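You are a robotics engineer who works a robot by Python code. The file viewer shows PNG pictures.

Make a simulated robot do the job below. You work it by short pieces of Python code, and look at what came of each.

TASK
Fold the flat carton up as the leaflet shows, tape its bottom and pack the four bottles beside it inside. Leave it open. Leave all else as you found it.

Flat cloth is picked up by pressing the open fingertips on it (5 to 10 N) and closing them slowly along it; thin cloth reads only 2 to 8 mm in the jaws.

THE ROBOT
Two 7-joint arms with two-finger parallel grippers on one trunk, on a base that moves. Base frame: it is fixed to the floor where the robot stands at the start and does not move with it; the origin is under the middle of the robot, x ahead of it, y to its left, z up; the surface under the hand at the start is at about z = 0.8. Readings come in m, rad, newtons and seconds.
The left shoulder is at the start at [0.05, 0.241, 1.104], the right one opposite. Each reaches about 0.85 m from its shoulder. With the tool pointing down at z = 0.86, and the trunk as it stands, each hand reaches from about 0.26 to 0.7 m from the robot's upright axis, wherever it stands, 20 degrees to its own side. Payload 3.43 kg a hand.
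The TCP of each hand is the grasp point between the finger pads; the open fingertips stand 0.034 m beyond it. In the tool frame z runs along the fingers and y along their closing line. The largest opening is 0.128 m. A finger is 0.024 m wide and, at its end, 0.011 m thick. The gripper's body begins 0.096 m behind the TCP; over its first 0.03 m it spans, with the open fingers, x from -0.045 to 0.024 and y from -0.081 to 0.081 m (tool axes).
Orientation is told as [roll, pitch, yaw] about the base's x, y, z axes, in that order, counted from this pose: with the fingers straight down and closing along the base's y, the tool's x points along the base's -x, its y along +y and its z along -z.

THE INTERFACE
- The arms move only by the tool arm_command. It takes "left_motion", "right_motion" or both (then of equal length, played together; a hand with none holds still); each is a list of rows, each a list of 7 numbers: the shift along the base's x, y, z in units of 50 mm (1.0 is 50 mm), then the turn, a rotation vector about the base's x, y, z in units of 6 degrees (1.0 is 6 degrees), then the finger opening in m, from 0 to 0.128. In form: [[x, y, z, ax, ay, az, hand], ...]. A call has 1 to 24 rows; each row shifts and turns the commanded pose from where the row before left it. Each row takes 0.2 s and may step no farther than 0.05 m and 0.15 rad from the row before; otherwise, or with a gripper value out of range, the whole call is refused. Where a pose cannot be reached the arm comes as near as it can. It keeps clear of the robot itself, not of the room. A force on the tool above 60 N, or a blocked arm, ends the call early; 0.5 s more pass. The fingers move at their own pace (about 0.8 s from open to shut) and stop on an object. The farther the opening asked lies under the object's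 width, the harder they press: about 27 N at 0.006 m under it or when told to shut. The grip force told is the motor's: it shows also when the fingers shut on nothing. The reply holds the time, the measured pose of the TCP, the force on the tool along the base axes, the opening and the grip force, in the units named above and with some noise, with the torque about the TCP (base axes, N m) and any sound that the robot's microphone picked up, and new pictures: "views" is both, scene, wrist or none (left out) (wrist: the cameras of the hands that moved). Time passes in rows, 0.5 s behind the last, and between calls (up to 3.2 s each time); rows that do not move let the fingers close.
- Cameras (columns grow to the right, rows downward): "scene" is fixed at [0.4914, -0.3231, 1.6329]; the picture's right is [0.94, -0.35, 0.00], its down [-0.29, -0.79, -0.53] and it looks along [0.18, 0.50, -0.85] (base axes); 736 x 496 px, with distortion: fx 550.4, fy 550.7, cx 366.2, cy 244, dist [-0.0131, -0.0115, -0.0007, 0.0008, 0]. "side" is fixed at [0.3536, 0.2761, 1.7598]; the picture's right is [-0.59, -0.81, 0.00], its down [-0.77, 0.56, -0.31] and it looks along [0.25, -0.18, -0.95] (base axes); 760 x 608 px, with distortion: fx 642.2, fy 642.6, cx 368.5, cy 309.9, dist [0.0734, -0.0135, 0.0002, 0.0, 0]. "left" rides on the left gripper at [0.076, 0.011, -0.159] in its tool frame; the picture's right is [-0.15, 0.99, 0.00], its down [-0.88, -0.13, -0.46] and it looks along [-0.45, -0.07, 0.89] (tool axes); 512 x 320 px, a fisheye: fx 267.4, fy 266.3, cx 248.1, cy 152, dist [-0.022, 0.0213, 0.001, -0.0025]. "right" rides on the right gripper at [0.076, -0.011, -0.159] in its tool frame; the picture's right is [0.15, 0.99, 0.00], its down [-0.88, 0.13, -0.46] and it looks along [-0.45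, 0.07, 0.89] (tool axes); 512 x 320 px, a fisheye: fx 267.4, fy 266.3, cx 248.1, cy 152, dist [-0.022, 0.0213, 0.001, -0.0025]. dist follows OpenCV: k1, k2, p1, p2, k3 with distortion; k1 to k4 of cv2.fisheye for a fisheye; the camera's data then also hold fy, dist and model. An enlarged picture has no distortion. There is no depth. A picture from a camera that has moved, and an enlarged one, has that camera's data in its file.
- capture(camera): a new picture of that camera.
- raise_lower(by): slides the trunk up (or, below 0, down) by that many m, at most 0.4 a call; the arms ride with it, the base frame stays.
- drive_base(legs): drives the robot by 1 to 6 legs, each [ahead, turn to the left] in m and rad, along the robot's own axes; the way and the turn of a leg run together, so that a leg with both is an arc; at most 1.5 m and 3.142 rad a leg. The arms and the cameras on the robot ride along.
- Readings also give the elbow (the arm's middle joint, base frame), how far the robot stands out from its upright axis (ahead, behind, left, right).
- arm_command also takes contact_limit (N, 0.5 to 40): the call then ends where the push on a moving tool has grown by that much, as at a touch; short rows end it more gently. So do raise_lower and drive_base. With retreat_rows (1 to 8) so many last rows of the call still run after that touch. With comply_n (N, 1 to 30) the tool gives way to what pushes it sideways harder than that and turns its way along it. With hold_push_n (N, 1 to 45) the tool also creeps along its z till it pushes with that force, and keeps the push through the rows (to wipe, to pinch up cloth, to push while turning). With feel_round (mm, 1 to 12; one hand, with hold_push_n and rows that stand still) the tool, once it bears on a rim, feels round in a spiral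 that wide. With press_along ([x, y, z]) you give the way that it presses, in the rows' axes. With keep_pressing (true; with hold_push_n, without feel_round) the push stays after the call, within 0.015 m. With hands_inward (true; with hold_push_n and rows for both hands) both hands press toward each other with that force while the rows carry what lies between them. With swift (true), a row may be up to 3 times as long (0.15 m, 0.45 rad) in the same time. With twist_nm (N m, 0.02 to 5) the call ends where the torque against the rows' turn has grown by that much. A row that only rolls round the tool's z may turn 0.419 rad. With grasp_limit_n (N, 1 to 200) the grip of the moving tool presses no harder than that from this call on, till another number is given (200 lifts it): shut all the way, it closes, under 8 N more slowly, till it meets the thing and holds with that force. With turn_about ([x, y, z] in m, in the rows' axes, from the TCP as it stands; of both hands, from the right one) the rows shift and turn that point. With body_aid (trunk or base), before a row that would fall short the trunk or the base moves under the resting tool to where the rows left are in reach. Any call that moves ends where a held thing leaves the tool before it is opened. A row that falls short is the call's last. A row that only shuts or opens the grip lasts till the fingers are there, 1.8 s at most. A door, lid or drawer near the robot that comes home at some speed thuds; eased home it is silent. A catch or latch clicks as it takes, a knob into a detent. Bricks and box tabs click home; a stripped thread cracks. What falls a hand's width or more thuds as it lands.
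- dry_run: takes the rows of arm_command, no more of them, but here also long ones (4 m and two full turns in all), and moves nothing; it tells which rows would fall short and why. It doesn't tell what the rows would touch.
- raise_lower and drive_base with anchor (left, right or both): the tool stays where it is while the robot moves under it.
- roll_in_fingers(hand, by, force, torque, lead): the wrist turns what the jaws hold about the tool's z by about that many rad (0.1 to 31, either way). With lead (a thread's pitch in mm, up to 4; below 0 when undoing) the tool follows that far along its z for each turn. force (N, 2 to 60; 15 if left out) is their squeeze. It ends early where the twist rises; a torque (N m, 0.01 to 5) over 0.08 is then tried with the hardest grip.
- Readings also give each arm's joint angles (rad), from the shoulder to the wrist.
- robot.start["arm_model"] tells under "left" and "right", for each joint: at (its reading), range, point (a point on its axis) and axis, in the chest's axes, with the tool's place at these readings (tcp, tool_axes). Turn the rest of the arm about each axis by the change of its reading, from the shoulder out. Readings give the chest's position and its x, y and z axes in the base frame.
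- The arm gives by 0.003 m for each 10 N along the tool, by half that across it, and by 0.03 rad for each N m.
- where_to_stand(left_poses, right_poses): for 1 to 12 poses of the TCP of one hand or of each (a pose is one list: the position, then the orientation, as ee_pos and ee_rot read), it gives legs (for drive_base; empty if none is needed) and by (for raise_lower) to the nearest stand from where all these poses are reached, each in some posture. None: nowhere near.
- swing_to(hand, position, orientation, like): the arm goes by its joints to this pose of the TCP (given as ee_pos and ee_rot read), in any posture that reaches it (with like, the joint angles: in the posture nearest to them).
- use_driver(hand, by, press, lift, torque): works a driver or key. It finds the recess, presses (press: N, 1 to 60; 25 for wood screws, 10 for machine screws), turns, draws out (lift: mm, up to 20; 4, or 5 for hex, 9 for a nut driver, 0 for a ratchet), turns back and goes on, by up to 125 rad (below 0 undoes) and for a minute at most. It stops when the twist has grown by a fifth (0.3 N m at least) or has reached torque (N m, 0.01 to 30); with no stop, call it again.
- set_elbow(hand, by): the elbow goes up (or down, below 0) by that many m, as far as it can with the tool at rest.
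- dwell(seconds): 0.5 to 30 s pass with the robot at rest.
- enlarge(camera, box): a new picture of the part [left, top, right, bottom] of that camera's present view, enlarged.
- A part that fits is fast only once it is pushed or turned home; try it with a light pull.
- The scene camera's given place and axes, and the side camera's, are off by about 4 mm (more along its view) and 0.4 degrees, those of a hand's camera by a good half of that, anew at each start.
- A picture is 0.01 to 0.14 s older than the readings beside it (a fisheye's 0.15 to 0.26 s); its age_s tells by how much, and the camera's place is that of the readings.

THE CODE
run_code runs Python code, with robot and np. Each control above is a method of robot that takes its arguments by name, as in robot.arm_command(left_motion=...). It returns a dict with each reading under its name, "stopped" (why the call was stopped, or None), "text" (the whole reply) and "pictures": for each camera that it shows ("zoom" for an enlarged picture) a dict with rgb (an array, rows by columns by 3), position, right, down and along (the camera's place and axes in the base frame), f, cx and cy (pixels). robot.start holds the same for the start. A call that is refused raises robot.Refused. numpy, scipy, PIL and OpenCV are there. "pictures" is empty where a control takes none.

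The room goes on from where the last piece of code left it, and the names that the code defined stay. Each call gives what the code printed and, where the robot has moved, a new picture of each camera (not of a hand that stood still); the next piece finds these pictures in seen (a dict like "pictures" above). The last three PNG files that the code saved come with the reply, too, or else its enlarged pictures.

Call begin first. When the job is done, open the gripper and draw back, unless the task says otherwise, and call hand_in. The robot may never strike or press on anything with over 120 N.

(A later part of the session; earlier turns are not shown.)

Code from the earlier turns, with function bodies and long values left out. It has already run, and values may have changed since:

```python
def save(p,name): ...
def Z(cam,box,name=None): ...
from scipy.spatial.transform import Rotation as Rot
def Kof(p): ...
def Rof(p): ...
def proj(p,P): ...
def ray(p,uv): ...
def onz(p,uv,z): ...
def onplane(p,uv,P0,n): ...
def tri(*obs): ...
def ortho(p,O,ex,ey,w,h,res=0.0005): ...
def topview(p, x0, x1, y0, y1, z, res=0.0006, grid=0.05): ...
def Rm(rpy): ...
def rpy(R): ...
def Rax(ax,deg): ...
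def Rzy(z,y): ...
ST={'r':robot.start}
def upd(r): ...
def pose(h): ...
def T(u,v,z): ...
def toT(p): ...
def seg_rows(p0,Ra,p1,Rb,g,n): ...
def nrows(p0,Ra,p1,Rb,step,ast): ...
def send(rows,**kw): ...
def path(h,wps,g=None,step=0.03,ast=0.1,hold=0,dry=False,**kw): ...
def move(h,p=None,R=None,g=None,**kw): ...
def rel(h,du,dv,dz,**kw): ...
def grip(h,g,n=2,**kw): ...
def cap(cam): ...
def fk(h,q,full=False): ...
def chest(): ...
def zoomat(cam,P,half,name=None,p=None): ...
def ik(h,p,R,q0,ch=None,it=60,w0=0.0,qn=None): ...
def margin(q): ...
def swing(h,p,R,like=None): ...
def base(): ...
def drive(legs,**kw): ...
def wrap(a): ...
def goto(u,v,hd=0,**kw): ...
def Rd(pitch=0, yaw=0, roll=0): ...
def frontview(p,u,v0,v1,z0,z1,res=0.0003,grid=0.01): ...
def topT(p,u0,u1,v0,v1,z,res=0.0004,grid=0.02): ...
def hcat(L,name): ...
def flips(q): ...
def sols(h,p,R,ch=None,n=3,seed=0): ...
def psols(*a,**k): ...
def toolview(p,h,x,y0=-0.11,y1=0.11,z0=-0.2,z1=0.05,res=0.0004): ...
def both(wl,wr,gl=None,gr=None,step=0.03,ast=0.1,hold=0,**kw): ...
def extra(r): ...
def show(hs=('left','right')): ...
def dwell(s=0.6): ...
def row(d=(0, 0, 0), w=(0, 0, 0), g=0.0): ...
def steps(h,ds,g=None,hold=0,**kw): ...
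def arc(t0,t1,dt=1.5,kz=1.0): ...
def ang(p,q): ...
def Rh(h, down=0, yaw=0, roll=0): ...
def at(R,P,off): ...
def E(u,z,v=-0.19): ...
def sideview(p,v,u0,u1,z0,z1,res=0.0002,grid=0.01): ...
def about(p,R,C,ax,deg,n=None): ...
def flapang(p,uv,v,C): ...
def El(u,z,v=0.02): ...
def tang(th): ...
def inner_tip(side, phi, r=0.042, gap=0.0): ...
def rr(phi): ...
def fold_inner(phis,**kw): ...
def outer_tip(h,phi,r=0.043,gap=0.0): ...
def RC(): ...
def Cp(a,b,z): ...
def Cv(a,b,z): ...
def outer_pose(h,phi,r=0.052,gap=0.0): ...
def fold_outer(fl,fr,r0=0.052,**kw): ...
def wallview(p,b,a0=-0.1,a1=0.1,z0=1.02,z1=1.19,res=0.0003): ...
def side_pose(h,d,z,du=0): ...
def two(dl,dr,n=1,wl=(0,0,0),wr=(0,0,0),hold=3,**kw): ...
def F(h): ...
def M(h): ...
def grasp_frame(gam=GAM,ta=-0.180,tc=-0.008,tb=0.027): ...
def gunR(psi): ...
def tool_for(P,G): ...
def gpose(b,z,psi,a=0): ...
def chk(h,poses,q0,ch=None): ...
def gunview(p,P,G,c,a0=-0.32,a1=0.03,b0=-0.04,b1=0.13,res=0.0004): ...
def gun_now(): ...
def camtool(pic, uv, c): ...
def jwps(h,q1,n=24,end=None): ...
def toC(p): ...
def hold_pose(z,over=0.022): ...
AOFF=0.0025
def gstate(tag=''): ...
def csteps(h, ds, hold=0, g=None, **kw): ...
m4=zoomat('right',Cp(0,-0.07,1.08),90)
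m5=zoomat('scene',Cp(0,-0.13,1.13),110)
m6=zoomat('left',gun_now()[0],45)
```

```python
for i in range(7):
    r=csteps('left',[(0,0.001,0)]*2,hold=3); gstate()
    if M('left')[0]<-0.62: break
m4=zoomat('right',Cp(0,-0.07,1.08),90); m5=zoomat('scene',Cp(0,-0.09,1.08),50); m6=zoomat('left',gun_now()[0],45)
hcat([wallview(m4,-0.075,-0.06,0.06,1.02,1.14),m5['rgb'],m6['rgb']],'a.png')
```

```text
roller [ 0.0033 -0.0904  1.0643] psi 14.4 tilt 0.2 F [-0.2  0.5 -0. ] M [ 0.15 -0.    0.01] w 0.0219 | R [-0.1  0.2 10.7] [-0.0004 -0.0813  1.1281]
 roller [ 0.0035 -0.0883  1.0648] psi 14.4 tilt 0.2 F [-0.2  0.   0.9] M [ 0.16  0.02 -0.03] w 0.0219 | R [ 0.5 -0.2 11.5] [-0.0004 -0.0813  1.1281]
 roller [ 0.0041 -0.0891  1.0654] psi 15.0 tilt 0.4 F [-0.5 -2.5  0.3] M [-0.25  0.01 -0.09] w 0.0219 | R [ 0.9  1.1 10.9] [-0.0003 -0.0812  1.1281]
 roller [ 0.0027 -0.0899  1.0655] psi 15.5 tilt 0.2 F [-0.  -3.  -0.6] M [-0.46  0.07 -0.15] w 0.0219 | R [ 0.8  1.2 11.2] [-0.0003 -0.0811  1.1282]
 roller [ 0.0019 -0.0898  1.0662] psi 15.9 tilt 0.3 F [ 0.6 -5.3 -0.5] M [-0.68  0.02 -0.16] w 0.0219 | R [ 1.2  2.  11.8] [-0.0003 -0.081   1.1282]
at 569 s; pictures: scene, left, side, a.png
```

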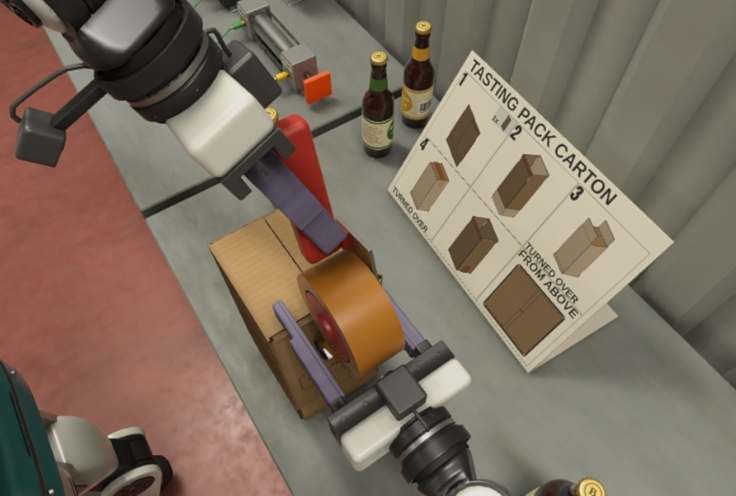

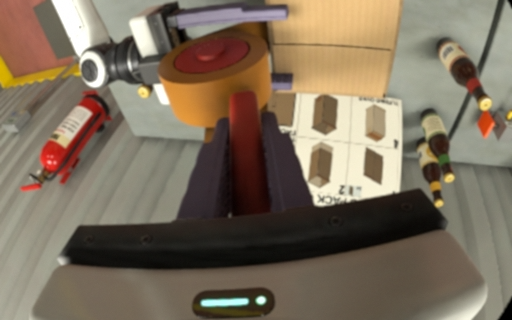

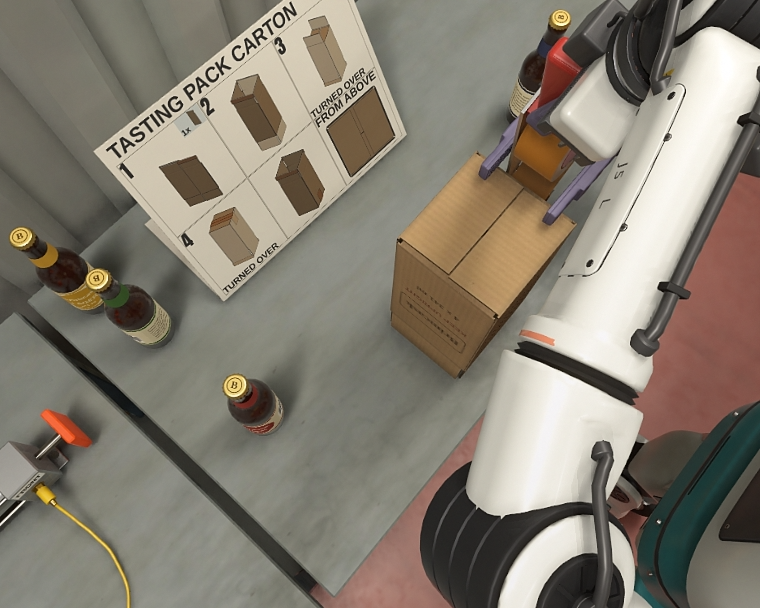

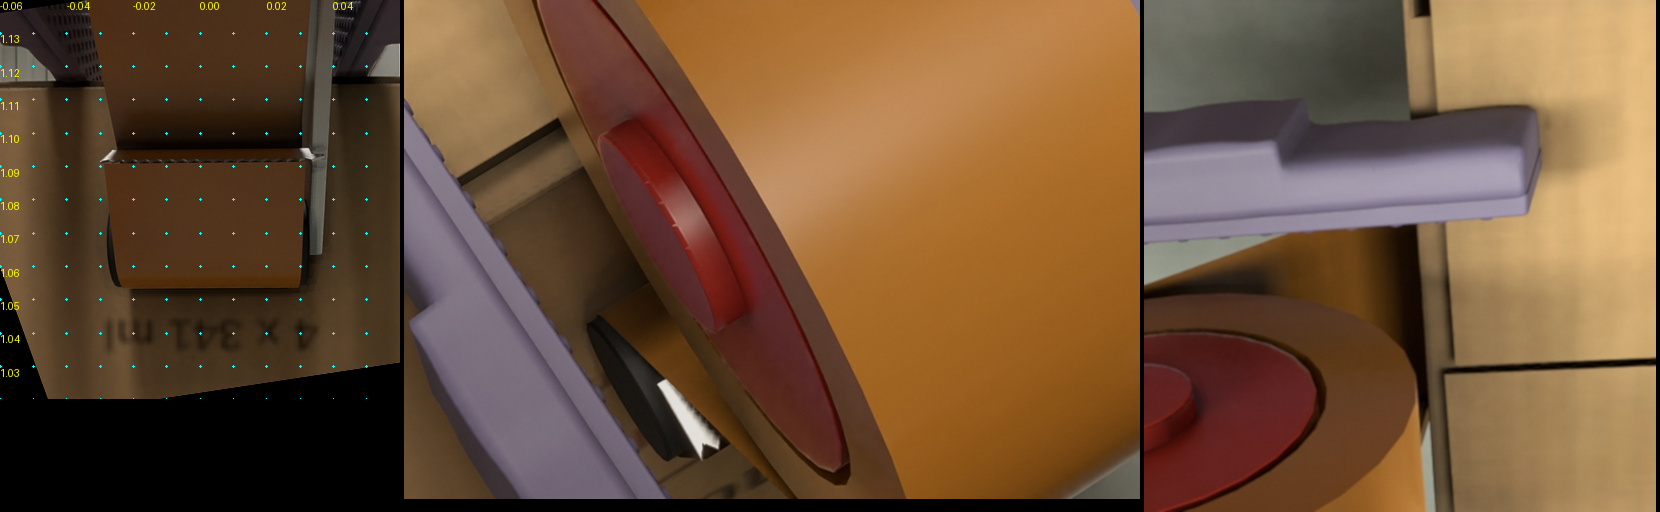

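```python
def gsteps(items,hold=3,**kw):
    # items: (da,db,dz,dpsi,dyaw): shift of the roller in the carton frame and turns about it
    p,R=pose('left'); P,G=gun_now(); arm=p-P; rows=[]
    for it in items:
        it=list(it)+[0]*(5-len(it))
        w=Cv(-it[3],0,it[4])*np.pi/180; Q=Rot.from_rotvec(w).as_matrix()
        d=Cv(*it[:3])+Q@arm-arm; arm=Q@arm
        rows.append([float(x) for x in (*(d/0.05),*(w/np.radians(6)),0.0)])
    return send({'left':rows+[[0,0,0,0,0,0,0.0]]*hold},**kw)
def look3(zc=1.08,name='a.png'):
    m4=zoomat('right',Cp(0,-0.07,zc),100); m5=zoomat('scene',Cp(0,-0.08,zc),60); m6=zoomat('left',gun_now()[0],60)
    hcat([wallview(m4,-0.075,-0.06,0.06,1.02,1.16),m5['rgb'],m6['rgb']],name)
r=gsteps([(0,0,0,-0.3,-0.35)]*4); gstate()
r=gsteps([(0,0,0.001)]*5); gstate()
r=gsteps([(0,0,0.002)]*5); gstate()
look3()
```

```text
| heard: rip
 roller [ 0.0037 -0.0887  1.0661] psi 14.7 tilt -0.0 F [ 0.3 -3.2 -0.5] M [-0.57 -0.    0.01] w 0.0219 | R [ 0.6  0.5 12.8] [-0.0003 -0.0811  1.1281]
 roller [ 0.0036 -0.0886  1.0695] psi 14.8 tilt 0.2 F [-0.6 -3.2 -0.5] M [-0.62  0.02  0.01] w 0.0219 | R [ 0.6  0.6 11.5] [-0.0003 -0.081   1.1281]
 roller [ 0.005  -0.0893  1.0797] psi 14.6 tilt 0.1 F [ 0.3 -2.4 -1. ] M [-0.53  0.02  0.06] w 0.0219 | R [ 1.4  0.8 11.3] [-0.0003 -0.081   1.1281]
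at 574 s; pictures: scene, left, side, a.png
```

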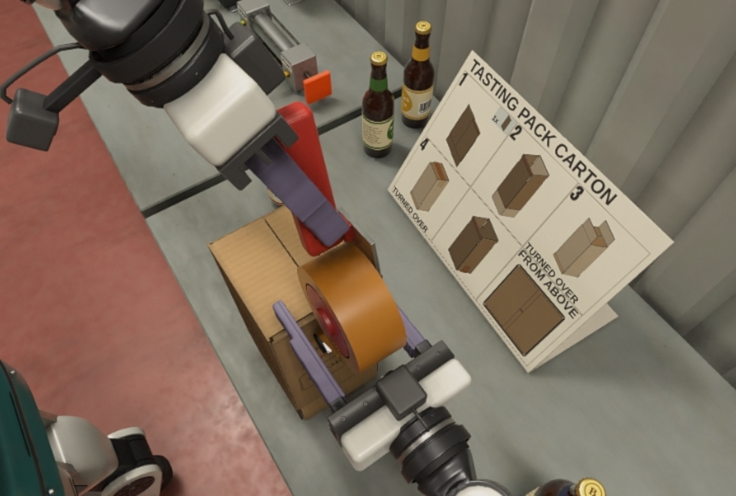

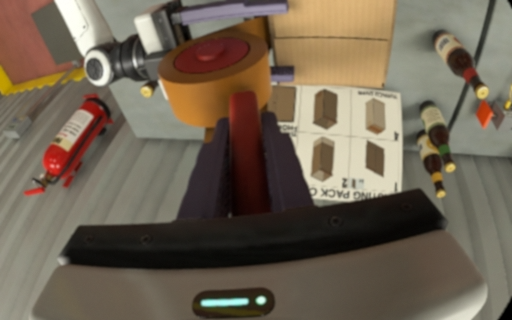

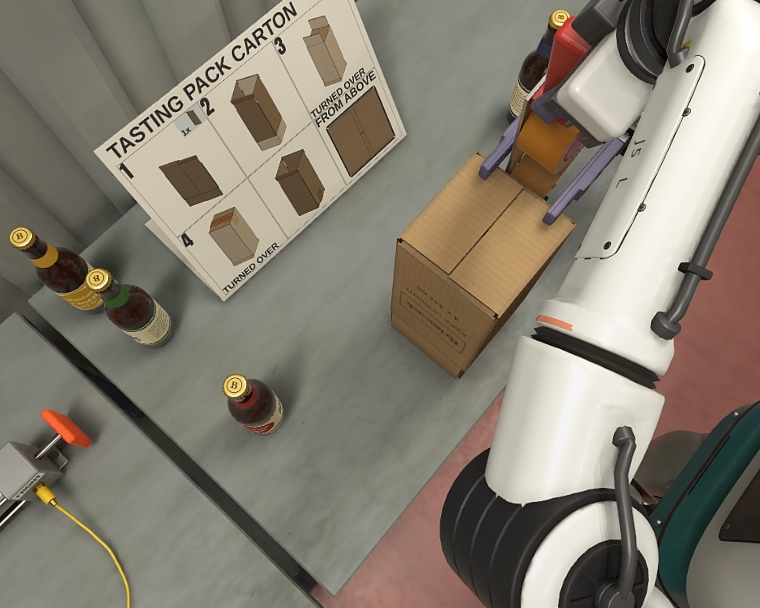

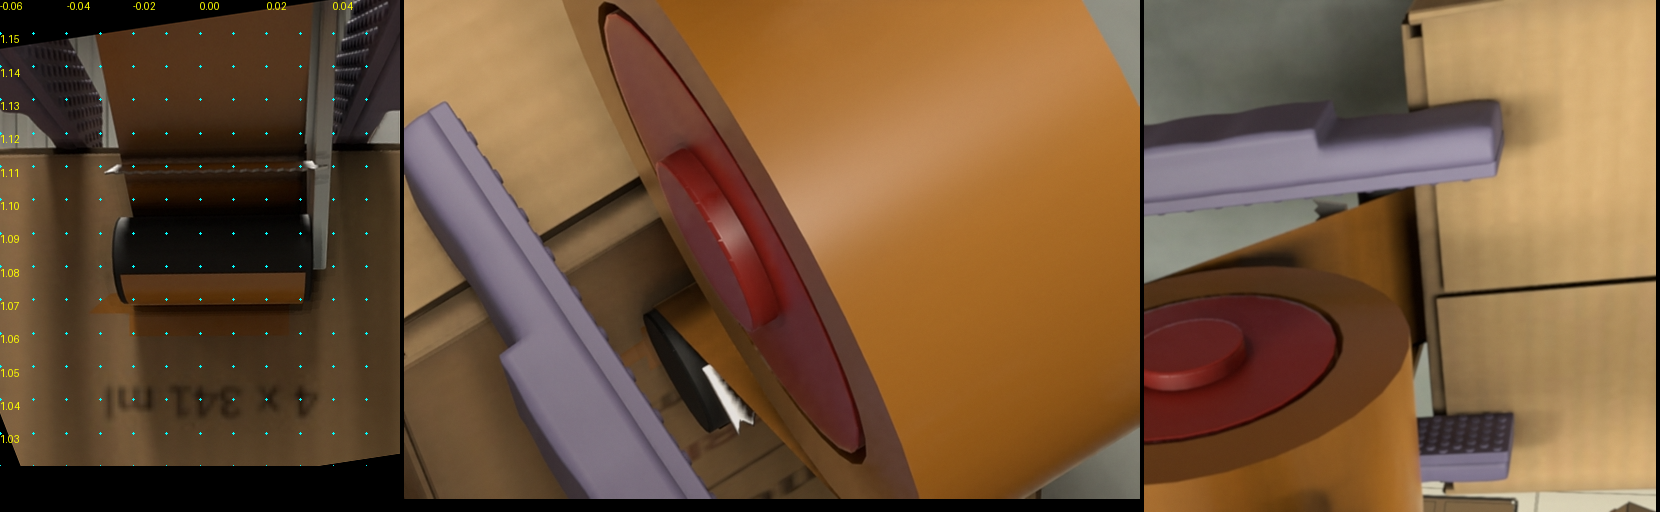

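```python
import inspect
print(gstate())
print(F('left'),F('right'))
```

```text
 roller [ 0.005  -0.0893  1.0797] psi 14.6 tilt 0.1 F [ 0.3 -2.4 -1. ] M [-0.53  0.02  0.06] w 0.0219 | R [ 1.4  0.8 11.3] [-0.0003 -0.081   1.1281]
(array([ 0.005 , -0.0893,  1.0797]), np.float64(14.594551739212374), array([ 0.3492, -2.3512, -1.05  ]))
[ 0.3984 -2.3433 -5.2   ] [ 1.4111  0.8117 11.3   ]
at 574 s; pictures: none, as the robot has not moved
```

```python
look3(1.09)
m=zoomat('side',Cp(0,-0.03,1.13),130); save(m['rgb'],'b.png')
```

```text
Traceback (most recent call last):
  File "code93", line 2, in <module>
    m=zoomat('side',Cp(0,-0.03,1.13),130); save(m['rgb'],'b.png')
                                           ~~~~^^^^^^^^^^^^^^^^^^
  File "code1", line 4, in save
    def save(p,name): Image.fromarray(p['rgb']).save(name)
                                      ~^^^^^^^
IndexError: only integers, slices (`:`), ellipsis (`...`), numpy.newaxis (`None`) and integer or boolean arrays are valid indices
at 574 s; pictures: a.png
```

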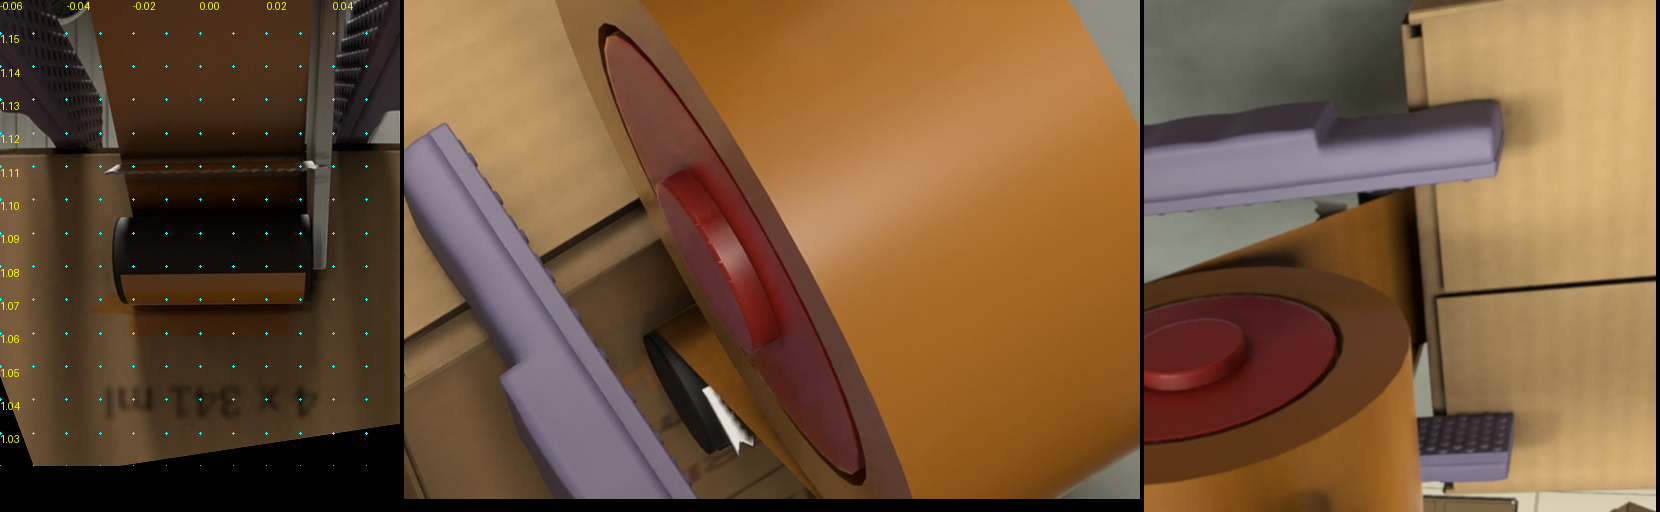

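```python
gsteps([(0,0,0.003)]*5,hold=3); gstate()
gsteps([(0,0,0.003)]*5,hold=3); gstate()
look3(1.09)
```

```text
roller [ 0.0034 -0.0881  1.0954] psi 14.6 tilt 0.1 F [ 0.1 -2.8  0.9] M [-0.52  0.05  0.03] w 0.0219 | R [-0.4  1.  12. ] [-0.0003 -0.081   1.1281]
 roller [ 0.0038 -0.0896  1.1101] psi 14.8 tilt -0.0 F [ 0.4 -2.6 -1.1] M [-0.52  0.01  0.09] w 0.0219 | R [ 0.7  0.6 11.4] [-0.0004 -0.081   1.1281]
at 577 s; pictures: scene, left, side, a.png
```

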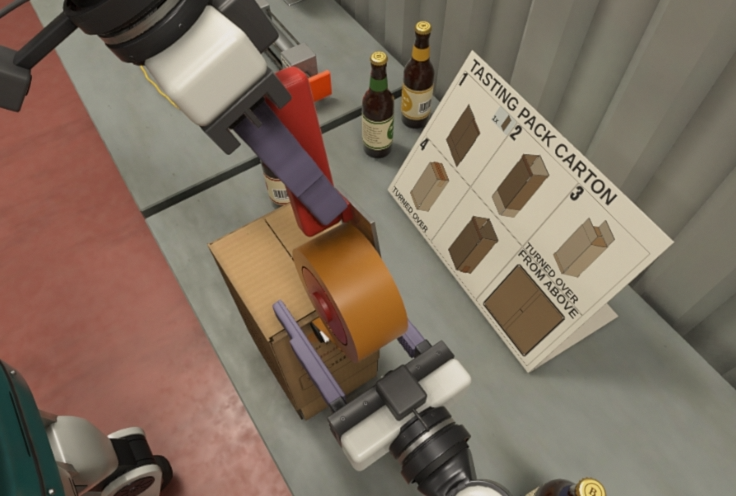

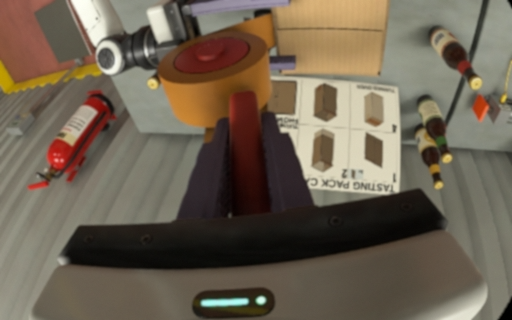

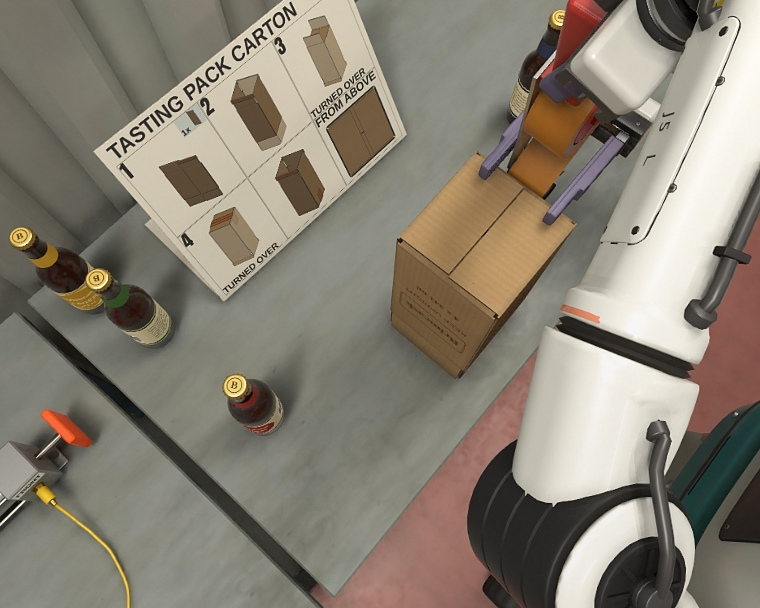

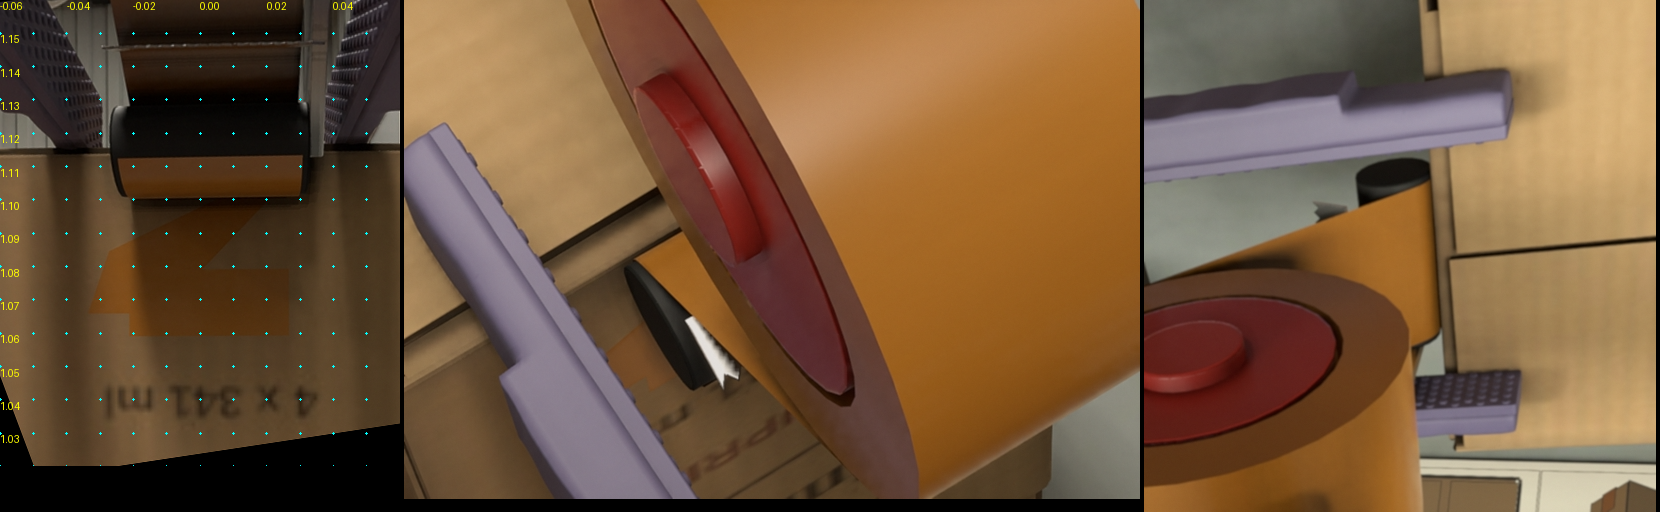

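```python
m4=zoomat('right',Cp(0,-0.075,1.085),60)
from PIL import Image
im=m4['rgb'].astype(float); im=np.clip((im/255)**0.7*330,0,255).astype(np.uint8)
Image.fromarray(im).save('a.png')
m5=zoomat('scene',Cp(0,-0.075,1.08),35); Image.fromarray(m5['rgb']).save('b.png')
```

```text
at 577 s; pictures: a.png, b.png
```

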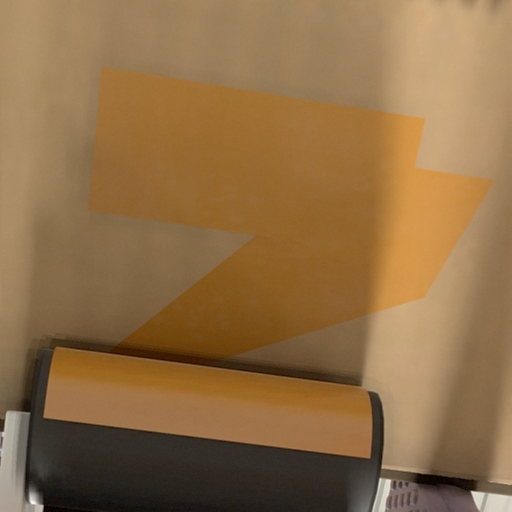

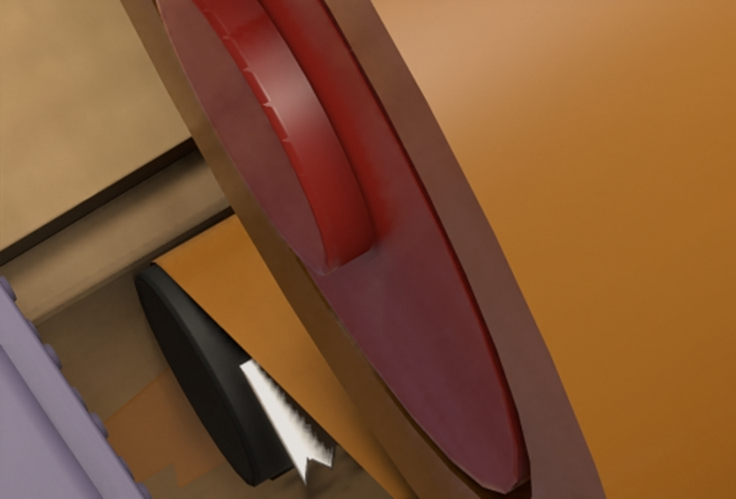

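```python
def tapeshot(name='a.png',zc=1.09):
    m4=zoomat('right',Cp(0,-0.075,zc),70)
    im=np.array(wallview(m4,-0.075,-0.05,0.05,1.04,1.14,res=0.0002)).astype(float); im=np.clip((im/255)**0.7*330,0,255).astype(np.uint8)
    return im
ims=[]
for k in range(3):
    r=gsteps([(0,0.001,0)]*2,hold=4); gstate(); print([l for l in r['text'].split('\n') if 'heard' in l.lower()])
    ims.append(tapeshot())
    if ST['r'] and gstate()[2][1]<-5: break
hcat(ims,'a.png')
```

```text
| heard: rip
 roller [ 0.0037 -0.0887  1.109 ] psi 14.9 tilt 0.1 F [-0.3 -3.7  0.2] M [-0.68  0.01  0.04] w 0.0219 | R [ 1.   1.2 10.9] [-0.0004 -0.081   1.1281]
['heard: rip']
 roller [ 0.0037 -0.0887  1.109 ] psi 14.9 tilt 0.1 F [-0.3 -3.7  0.2] M [-0.68  0.01  0.04] w 0.0219 | R [ 1.   1.2 10.9] [-0.0004 -0.081   1.1281]
 roller [ 0.0034 -0.0882  1.1107] psi 15.4 tilt -0.1 F [-0.2 -5.3  0.3] M [-0.95  0.01  0.06] w 0.0219 | R [ 0.5  1.7 11.6] [-0.0004 -0.0809  1.1282]
[]
 roller [ 0.0034 -0.0882  1.1107] psi 15.4 tilt -0.1 F [-0.2 -5.3  0.3] M [-0.95  0.01  0.06] w 0.0219 | R [ 0.5  1.7 11.6] [-0.0004 -0.0809  1.1282]
at 580 s; pictures: scene, side, a.png
```

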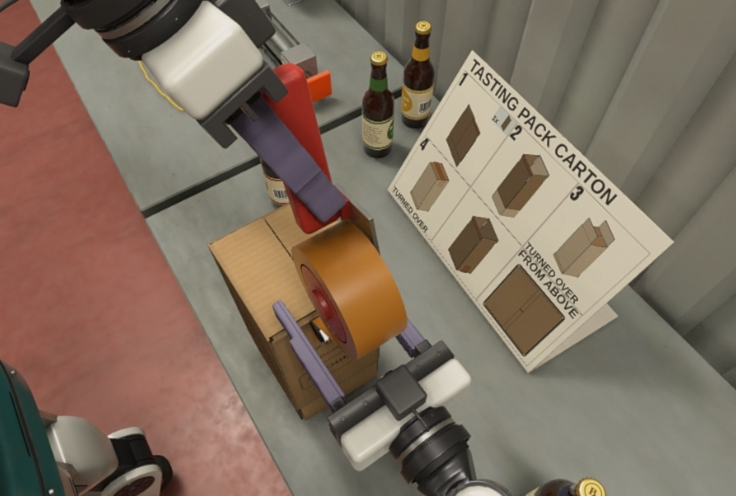

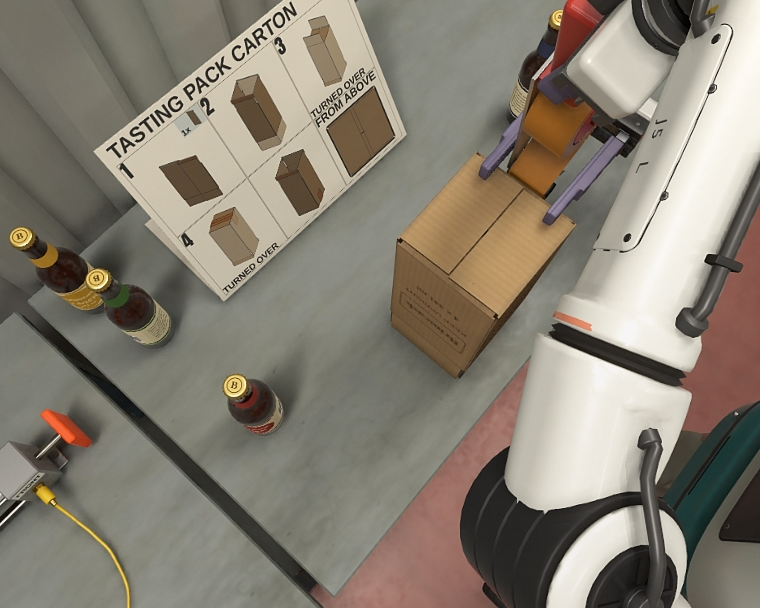

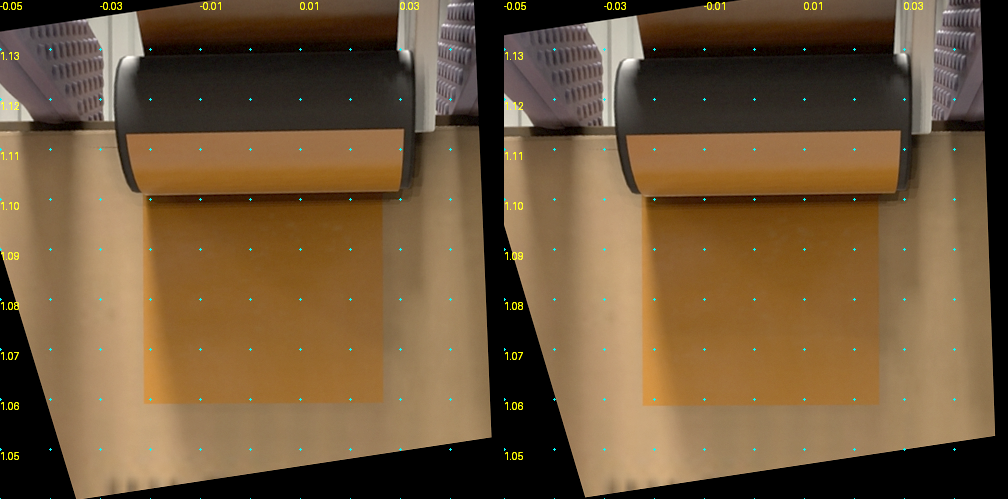

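```python
for d in [(0,-0.0004,0.003),(0,-0.0004,0.003),(0,0.001,0.0045),(0,0.0019,0.0037)]:
    gsteps([d],hold=3); P,psi,f=gstate()
    if np.linalg.norm(f[1:])>8: break
look3(1.11)
```

```text
roller [ 0.0023 -0.0882  1.1144] psi 15.4 tilt -0.2 F [-0.3 -5.1 -0.8] M [-0.99  0.02  0.07] w 0.0219 | R [ 0.8  2.2 11. ] [-0.0004 -0.0809  1.1282]
 roller [ 0.0038 -0.0875  1.1188] psi 15.0 tilt -0.1 F [-0.2 -4.5  2.2] M [-0.77 -0.01  0.02] w 0.0219 | R [ 0.6  1.2 12.4] [-0.0005 -0.0809  1.1281]
  | heard: rip
 roller [ 0.0039 -0.0821  1.1232] psi 14.4 tilt 0.0 F [-0.8 -2.7  3.1] M [-0.48 -0.02  0.03] w 0.0219 | R [ 0.7  1.9 12.4] [-0.0005 -0.0811  1.1281]
 roller [ 0.0033 -0.0812  1.1249] psi 14.3 tilt -0.1 F [ 0.4 -2.8  2.4] M [-0.45  0.01 -0.02] w 0.0219 | R [ 0.7  0.7 12. ] [-0.0005 -0.081   1.1281]
at 584 s; pictures: scene, left, side, a.png
```

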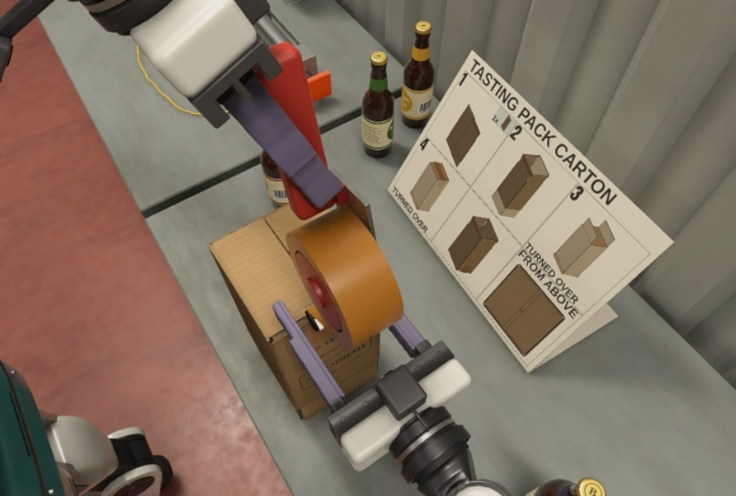

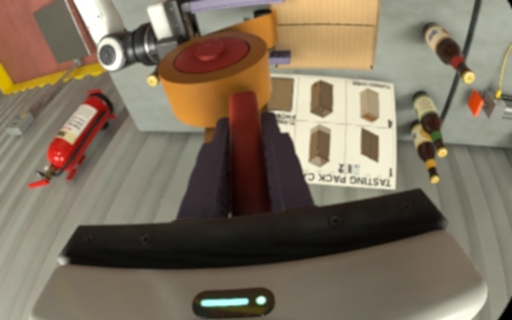

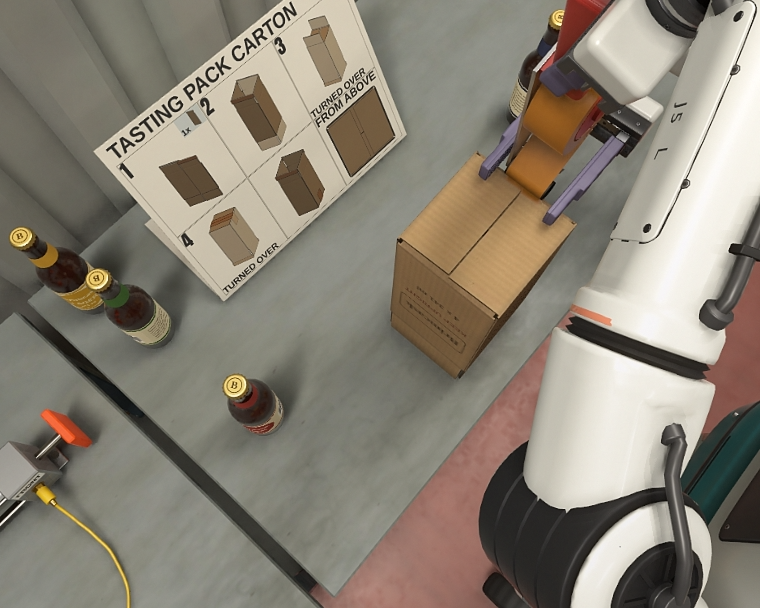

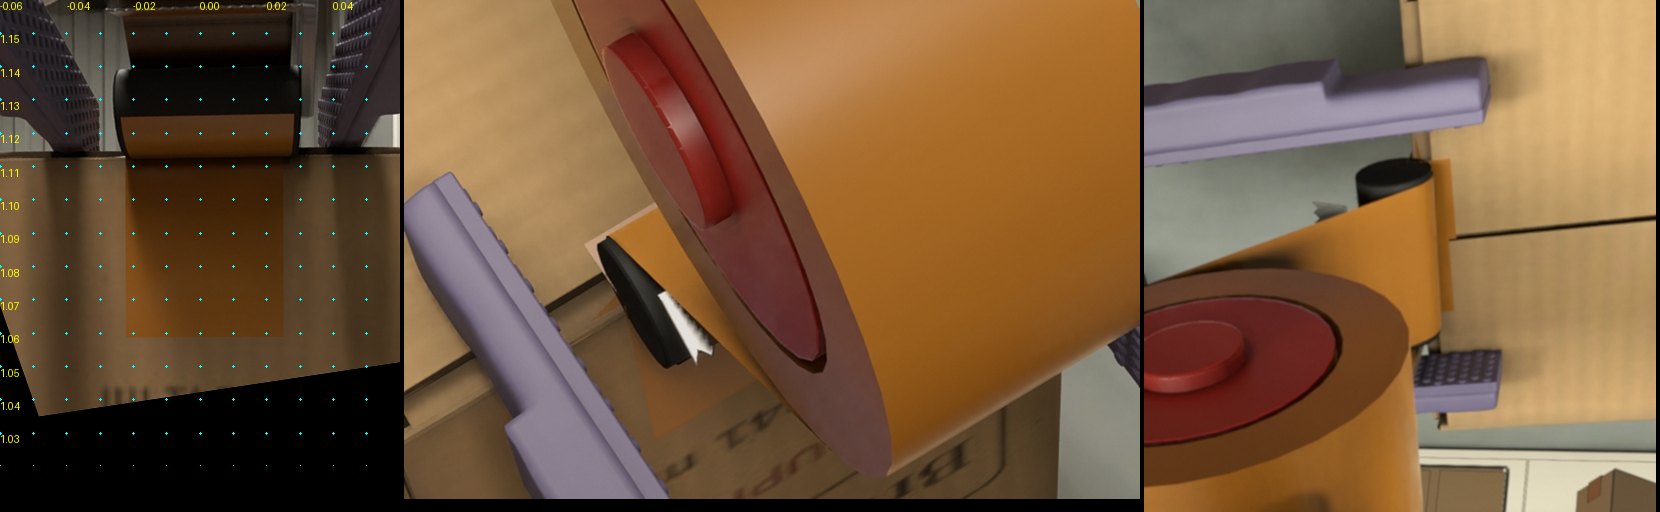

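```python
for d in [(0,0.003,0.0018),(0,0.003,0.0008),(0,0.003,0.0),(0,0.004,0.0)]:
    gsteps([d],hold=3); P,psi,f=gstate()
    if np.linalg.norm(f[1:])>10: break
def look4(name='a.png'):
    P=gun_now()[0]
    m4=zoomat('side',P,70); m5=zoomat('scene',P,60); m6=zoomat('left',P,60)
    hcat([m4['rgb'],m5['rgb'],m6['rgb']],name)
look4()
```

```text
roller [ 0.004  -0.0782  1.1288] psi 14.4 tilt -0.0 F [-0.7 -2.5  3.1] M [-0.45  0.01 -0.05] w 0.0219 | R [-0.2  0.7 11.9] [-0.0005 -0.081   1.1281]
 roller [ 0.0031 -0.0754  1.1302] psi 14.4 tilt 0.1 F [ 0.4 -2.5  5.6] M [-0.48 -0.03  0.01] w 0.0219 | R [ 1.2  1.4 11.5] [-0.0005 -0.0811  1.1281]
 roller [ 0.0031 -0.0712  1.1308] psi 14.1 tilt 0.1 F [ 1.  -0.9  8.6] M [-0.27 -0.    0.  ] w 0.0219 | R [-0.1 -0.2 11.2] [-0.0007 -0.0807  1.1278]
 roller [ 0.0032 -0.0661  1.1302] psi 13.8 tilt 0.1 F [ 1.1 -0.7  7. ] M [-0.16  0.02  0.  ] w 0.0219 | R [ 0.6  1.3 11.4] [-0.0007 -0.0807  1.1278]
at 587 s; pictures: scene, left, side
```

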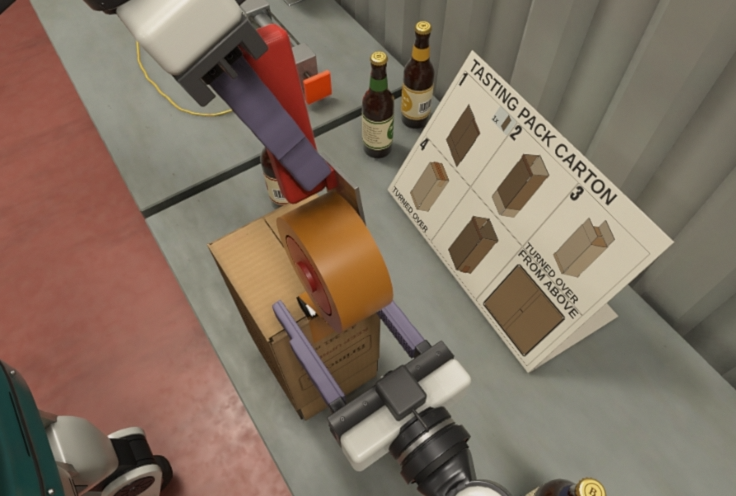

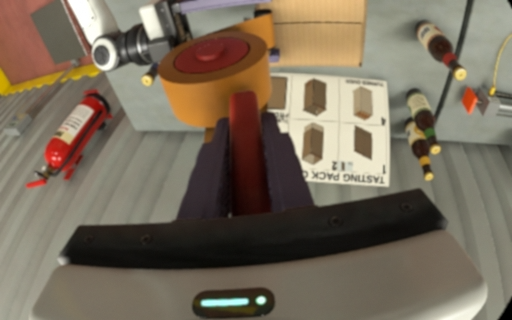

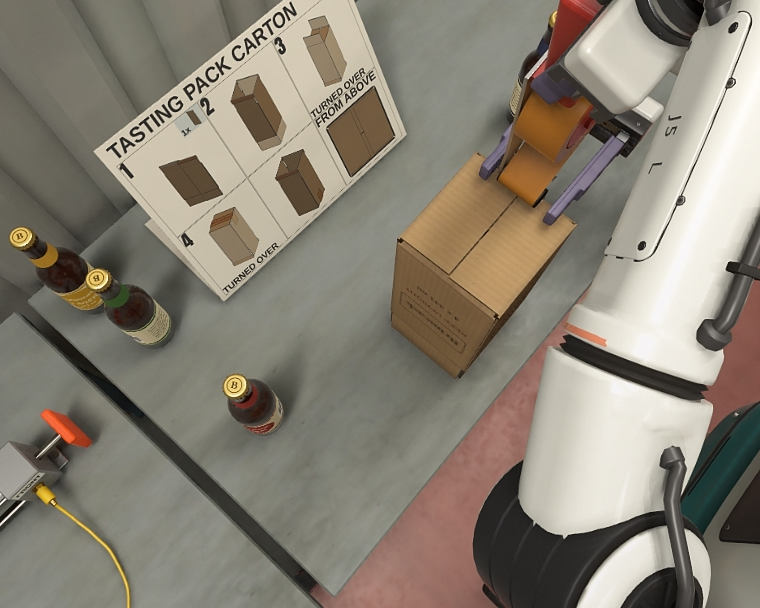

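```python
dz=0
for k in range(4):
    gsteps([(0,0.005,dz/3,1.4)]*3,hold=3); P,psi,f=gstate()
    dz=float(np.clip((f[2]-6)*0.0004,-0.0012,0.0012))
    if np.linalg.norm(f[1:])>12: break
look4('t1.png')
```

```text
| heard: rip
 roller [ 0.0043 -0.0503  1.13  ] psi 18.2 tilt 0.2 F [ 0.  -0.8  7.6] M [-0.28  0.01  0.01] w 0.0219 | R [ 0.1  0.8 10.6] [-0.0008 -0.0807  1.1278]
  | heard: rip
 roller [ 0.0031 -0.0356  1.1302] psi 22.3 tilt 0.3 F [-0.1 -0.2  7.2] M [-0.29 -0.1   0.02] w 0.0219 | R [-0.   0.4  9.3] [-0.0009 -0.0807  1.1278]
  | heard: rip
 roller [ 0.0034 -0.0224  1.1306] psi 26.9 tilt 0.2 F [ 0.2 -0.7  7.2] M [-0.33 -0.01  0.03] w 0.0219 | R [ 0.2  0.4 10.6] [-0.0008 -0.0807  1.1278]
  | heard: rip
 roller [ 0.0033 -0.0047  1.1299] psi 31.2 tilt -0.1 F [-0.  -1.4  6.6] M [-0.39  0.04  0.01] w 0.0219 | R [ 0.5  0.8 11. ] [-0.0008 -0.0807  1.1278]
at 592 s; pictures: scene, left, side
```

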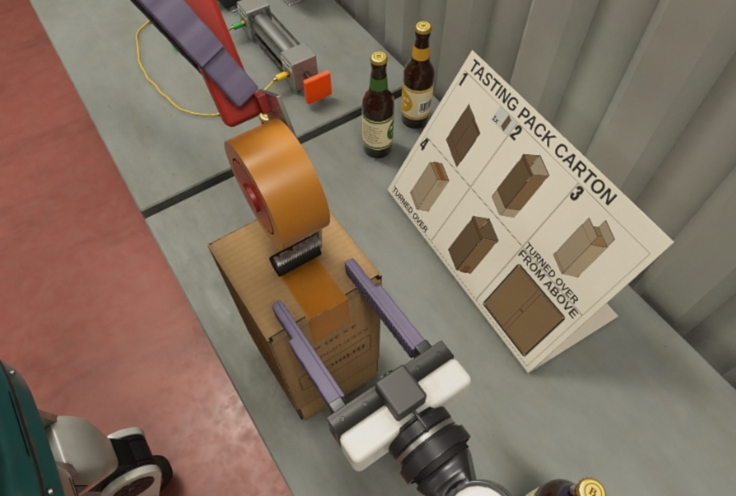

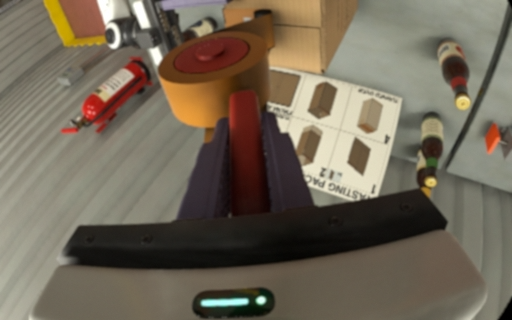

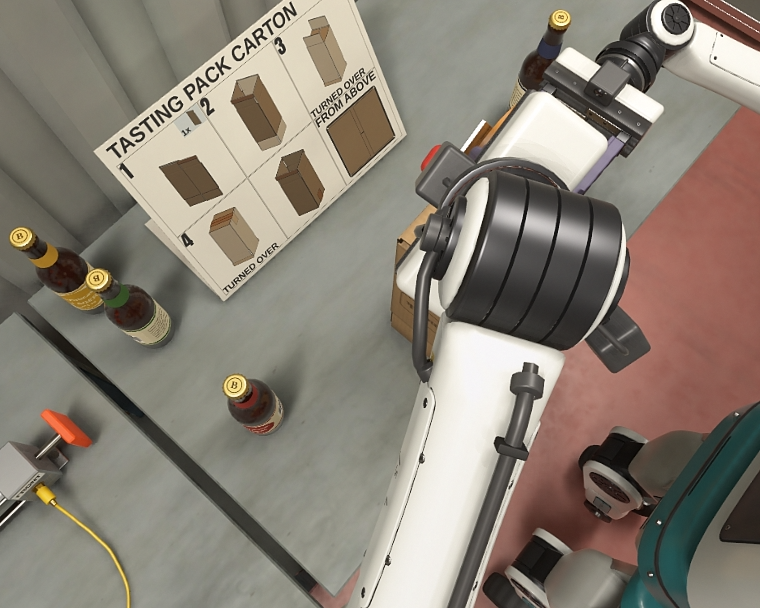

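```python
for k in range(4):
    gsteps([(0,0.0053,dz/3,1.4)]*3,hold=3); P,psi,f=gstate()
    dz=float(np.clip((f[2]-5.7)*0.0005,-0.0012,0.0012))
    if np.linalg.norm(f[1:])>12: break
def look4(name='a.png'):
    P=gun_now()[0]
    m5=zoomat('scene',P,70); m6=zoomat('left',P,60)
    hcat([m5['rgb'],m6['rgb']],name)
look4('t1.png'); print(np.round(ST['r']['left_joint_angles'],2) if 'left_joint_angles' in ST['r'] else list(ST['r'].keys()))
```

```text
| heard: rip
 roller [0.0033 0.0087 1.1305] psi 35.3 tilt -0.1 F [-0.1  0.7  7.8] M [-0.55  0.07  0.01] w 0.0219 | R [-0.3  1.  10.7] [-0.0008 -0.0806  1.1278]
  | heard: rip
 roller [0.0033 0.026  1.1312] psi 39.4 tilt -0.0 F [ 0.6 -0.5  5.2] M [-0.34  0.1  -0.05] w 0.0219 | R [-0.2  0.5 11.4] [-0.0008 -0.0806  1.1279]
  | heard: rip
 roller [0.0029 0.0414 1.1318] psi 43.6 tilt 0.0 F [-0.4 -0.5  5.9] M [-0.45  0.02  0.05] w 0.0219 | R [ 0.2  0.4 11.3] [-0.0008 -0.0806  1.1278]
  | heard: rip
 roller [0.0026 0.0569 1.1309] psi 47.8 tilt -0.1 F [-0.3  0.5  5.6] M [-0.49  0.1  -0.02] w 0.0219 | R [ 0.5  0.4 11.1] [-0.0008 -0.0806  1.1278]
['stopped', 'text', 'time', 'left_ee_pos', 'left_ee_rot', 'left_wrist_force', 'left_mean force', 'left_wrist_torque', 'left_grip_width', 'left_gripper_force', 'left_joint angles', 'left_elbow', 'right_ee_pos', 'right_ee_rot', 'right_wrist_force', 'right_mean force', 'right_wrist_torque', 'right_grip_width', 'right_gripper_force', 'right_joint angles', 'right_elbow', "left joints allow a turn about the tool's z of", 'trunk travel left (down, up)', 'robot x, y, heading', 'stands out', 'chest position', 'chest axes', 'heard', 'pictures']
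at 598 s; pictures: scene, left, side, t1.png
```

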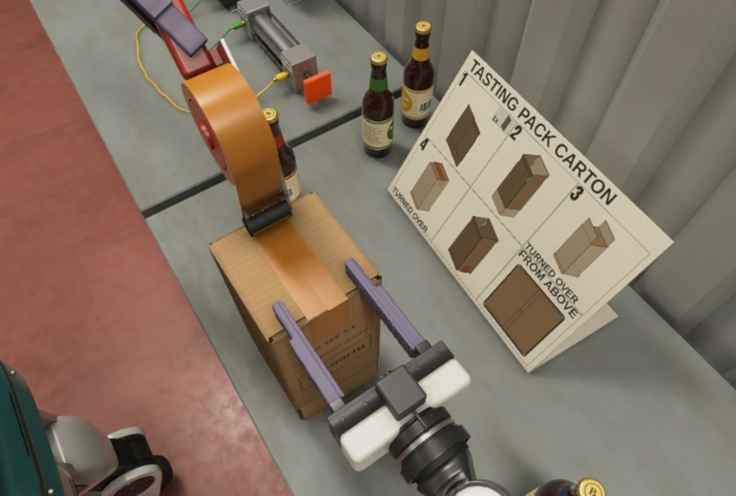

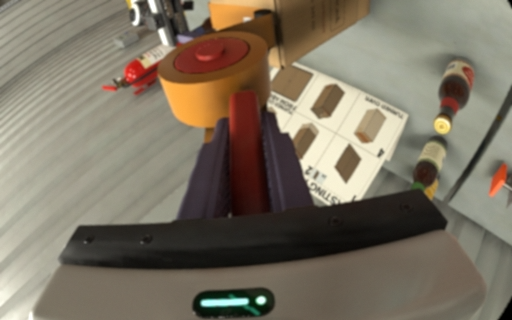

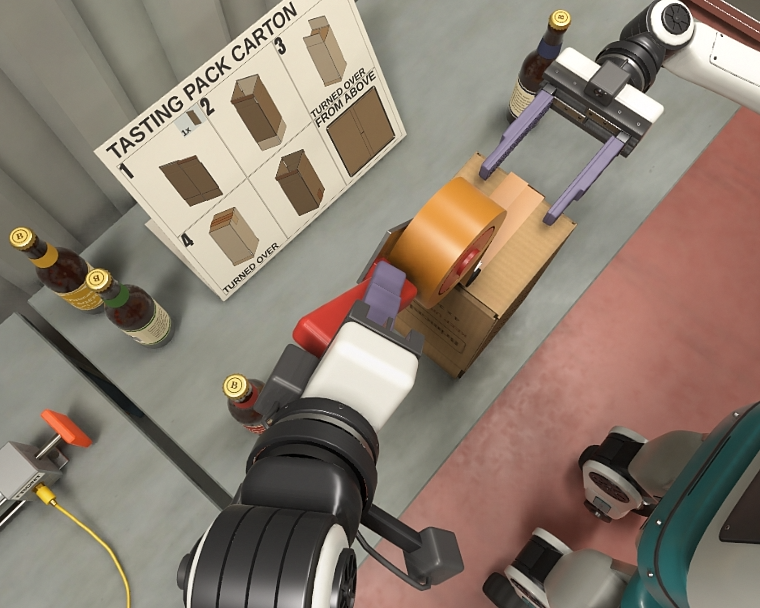

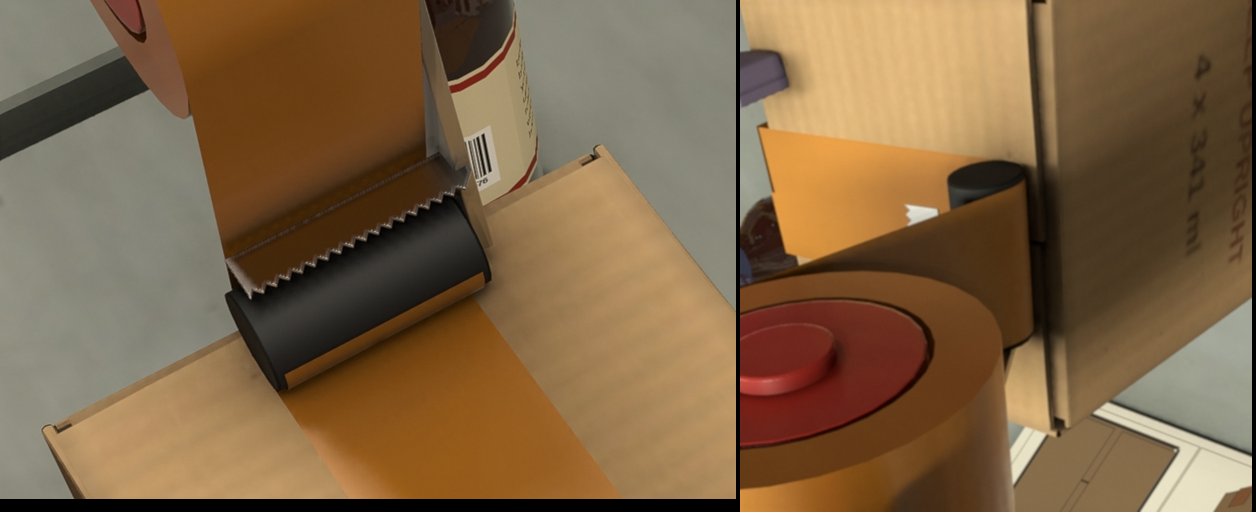

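```python
print(np.round(ST['r']['left_joint angles'],2))
for ps in (52,56):
    wps=[gpose(0.068,1.13,ps,0.003),gpose(0.085,1.12,ps,0.003),gpose(0.085,1.06,ps,0.003),gpose(0.092,1.055,40,0.003),gpose(0.097,1.05,22,0.003)]
    r=path('left',wps,dry=True)
    print(ps, r if not isinstance(r,dict) else r.get('text'))
```

```text
[ 1.9   1.07 -1.23  1.78  2.12 -1.27  1.01]
every row is in reach
52 None
every row is in reach
56 None
at 598 s; pictures: scene, side
```

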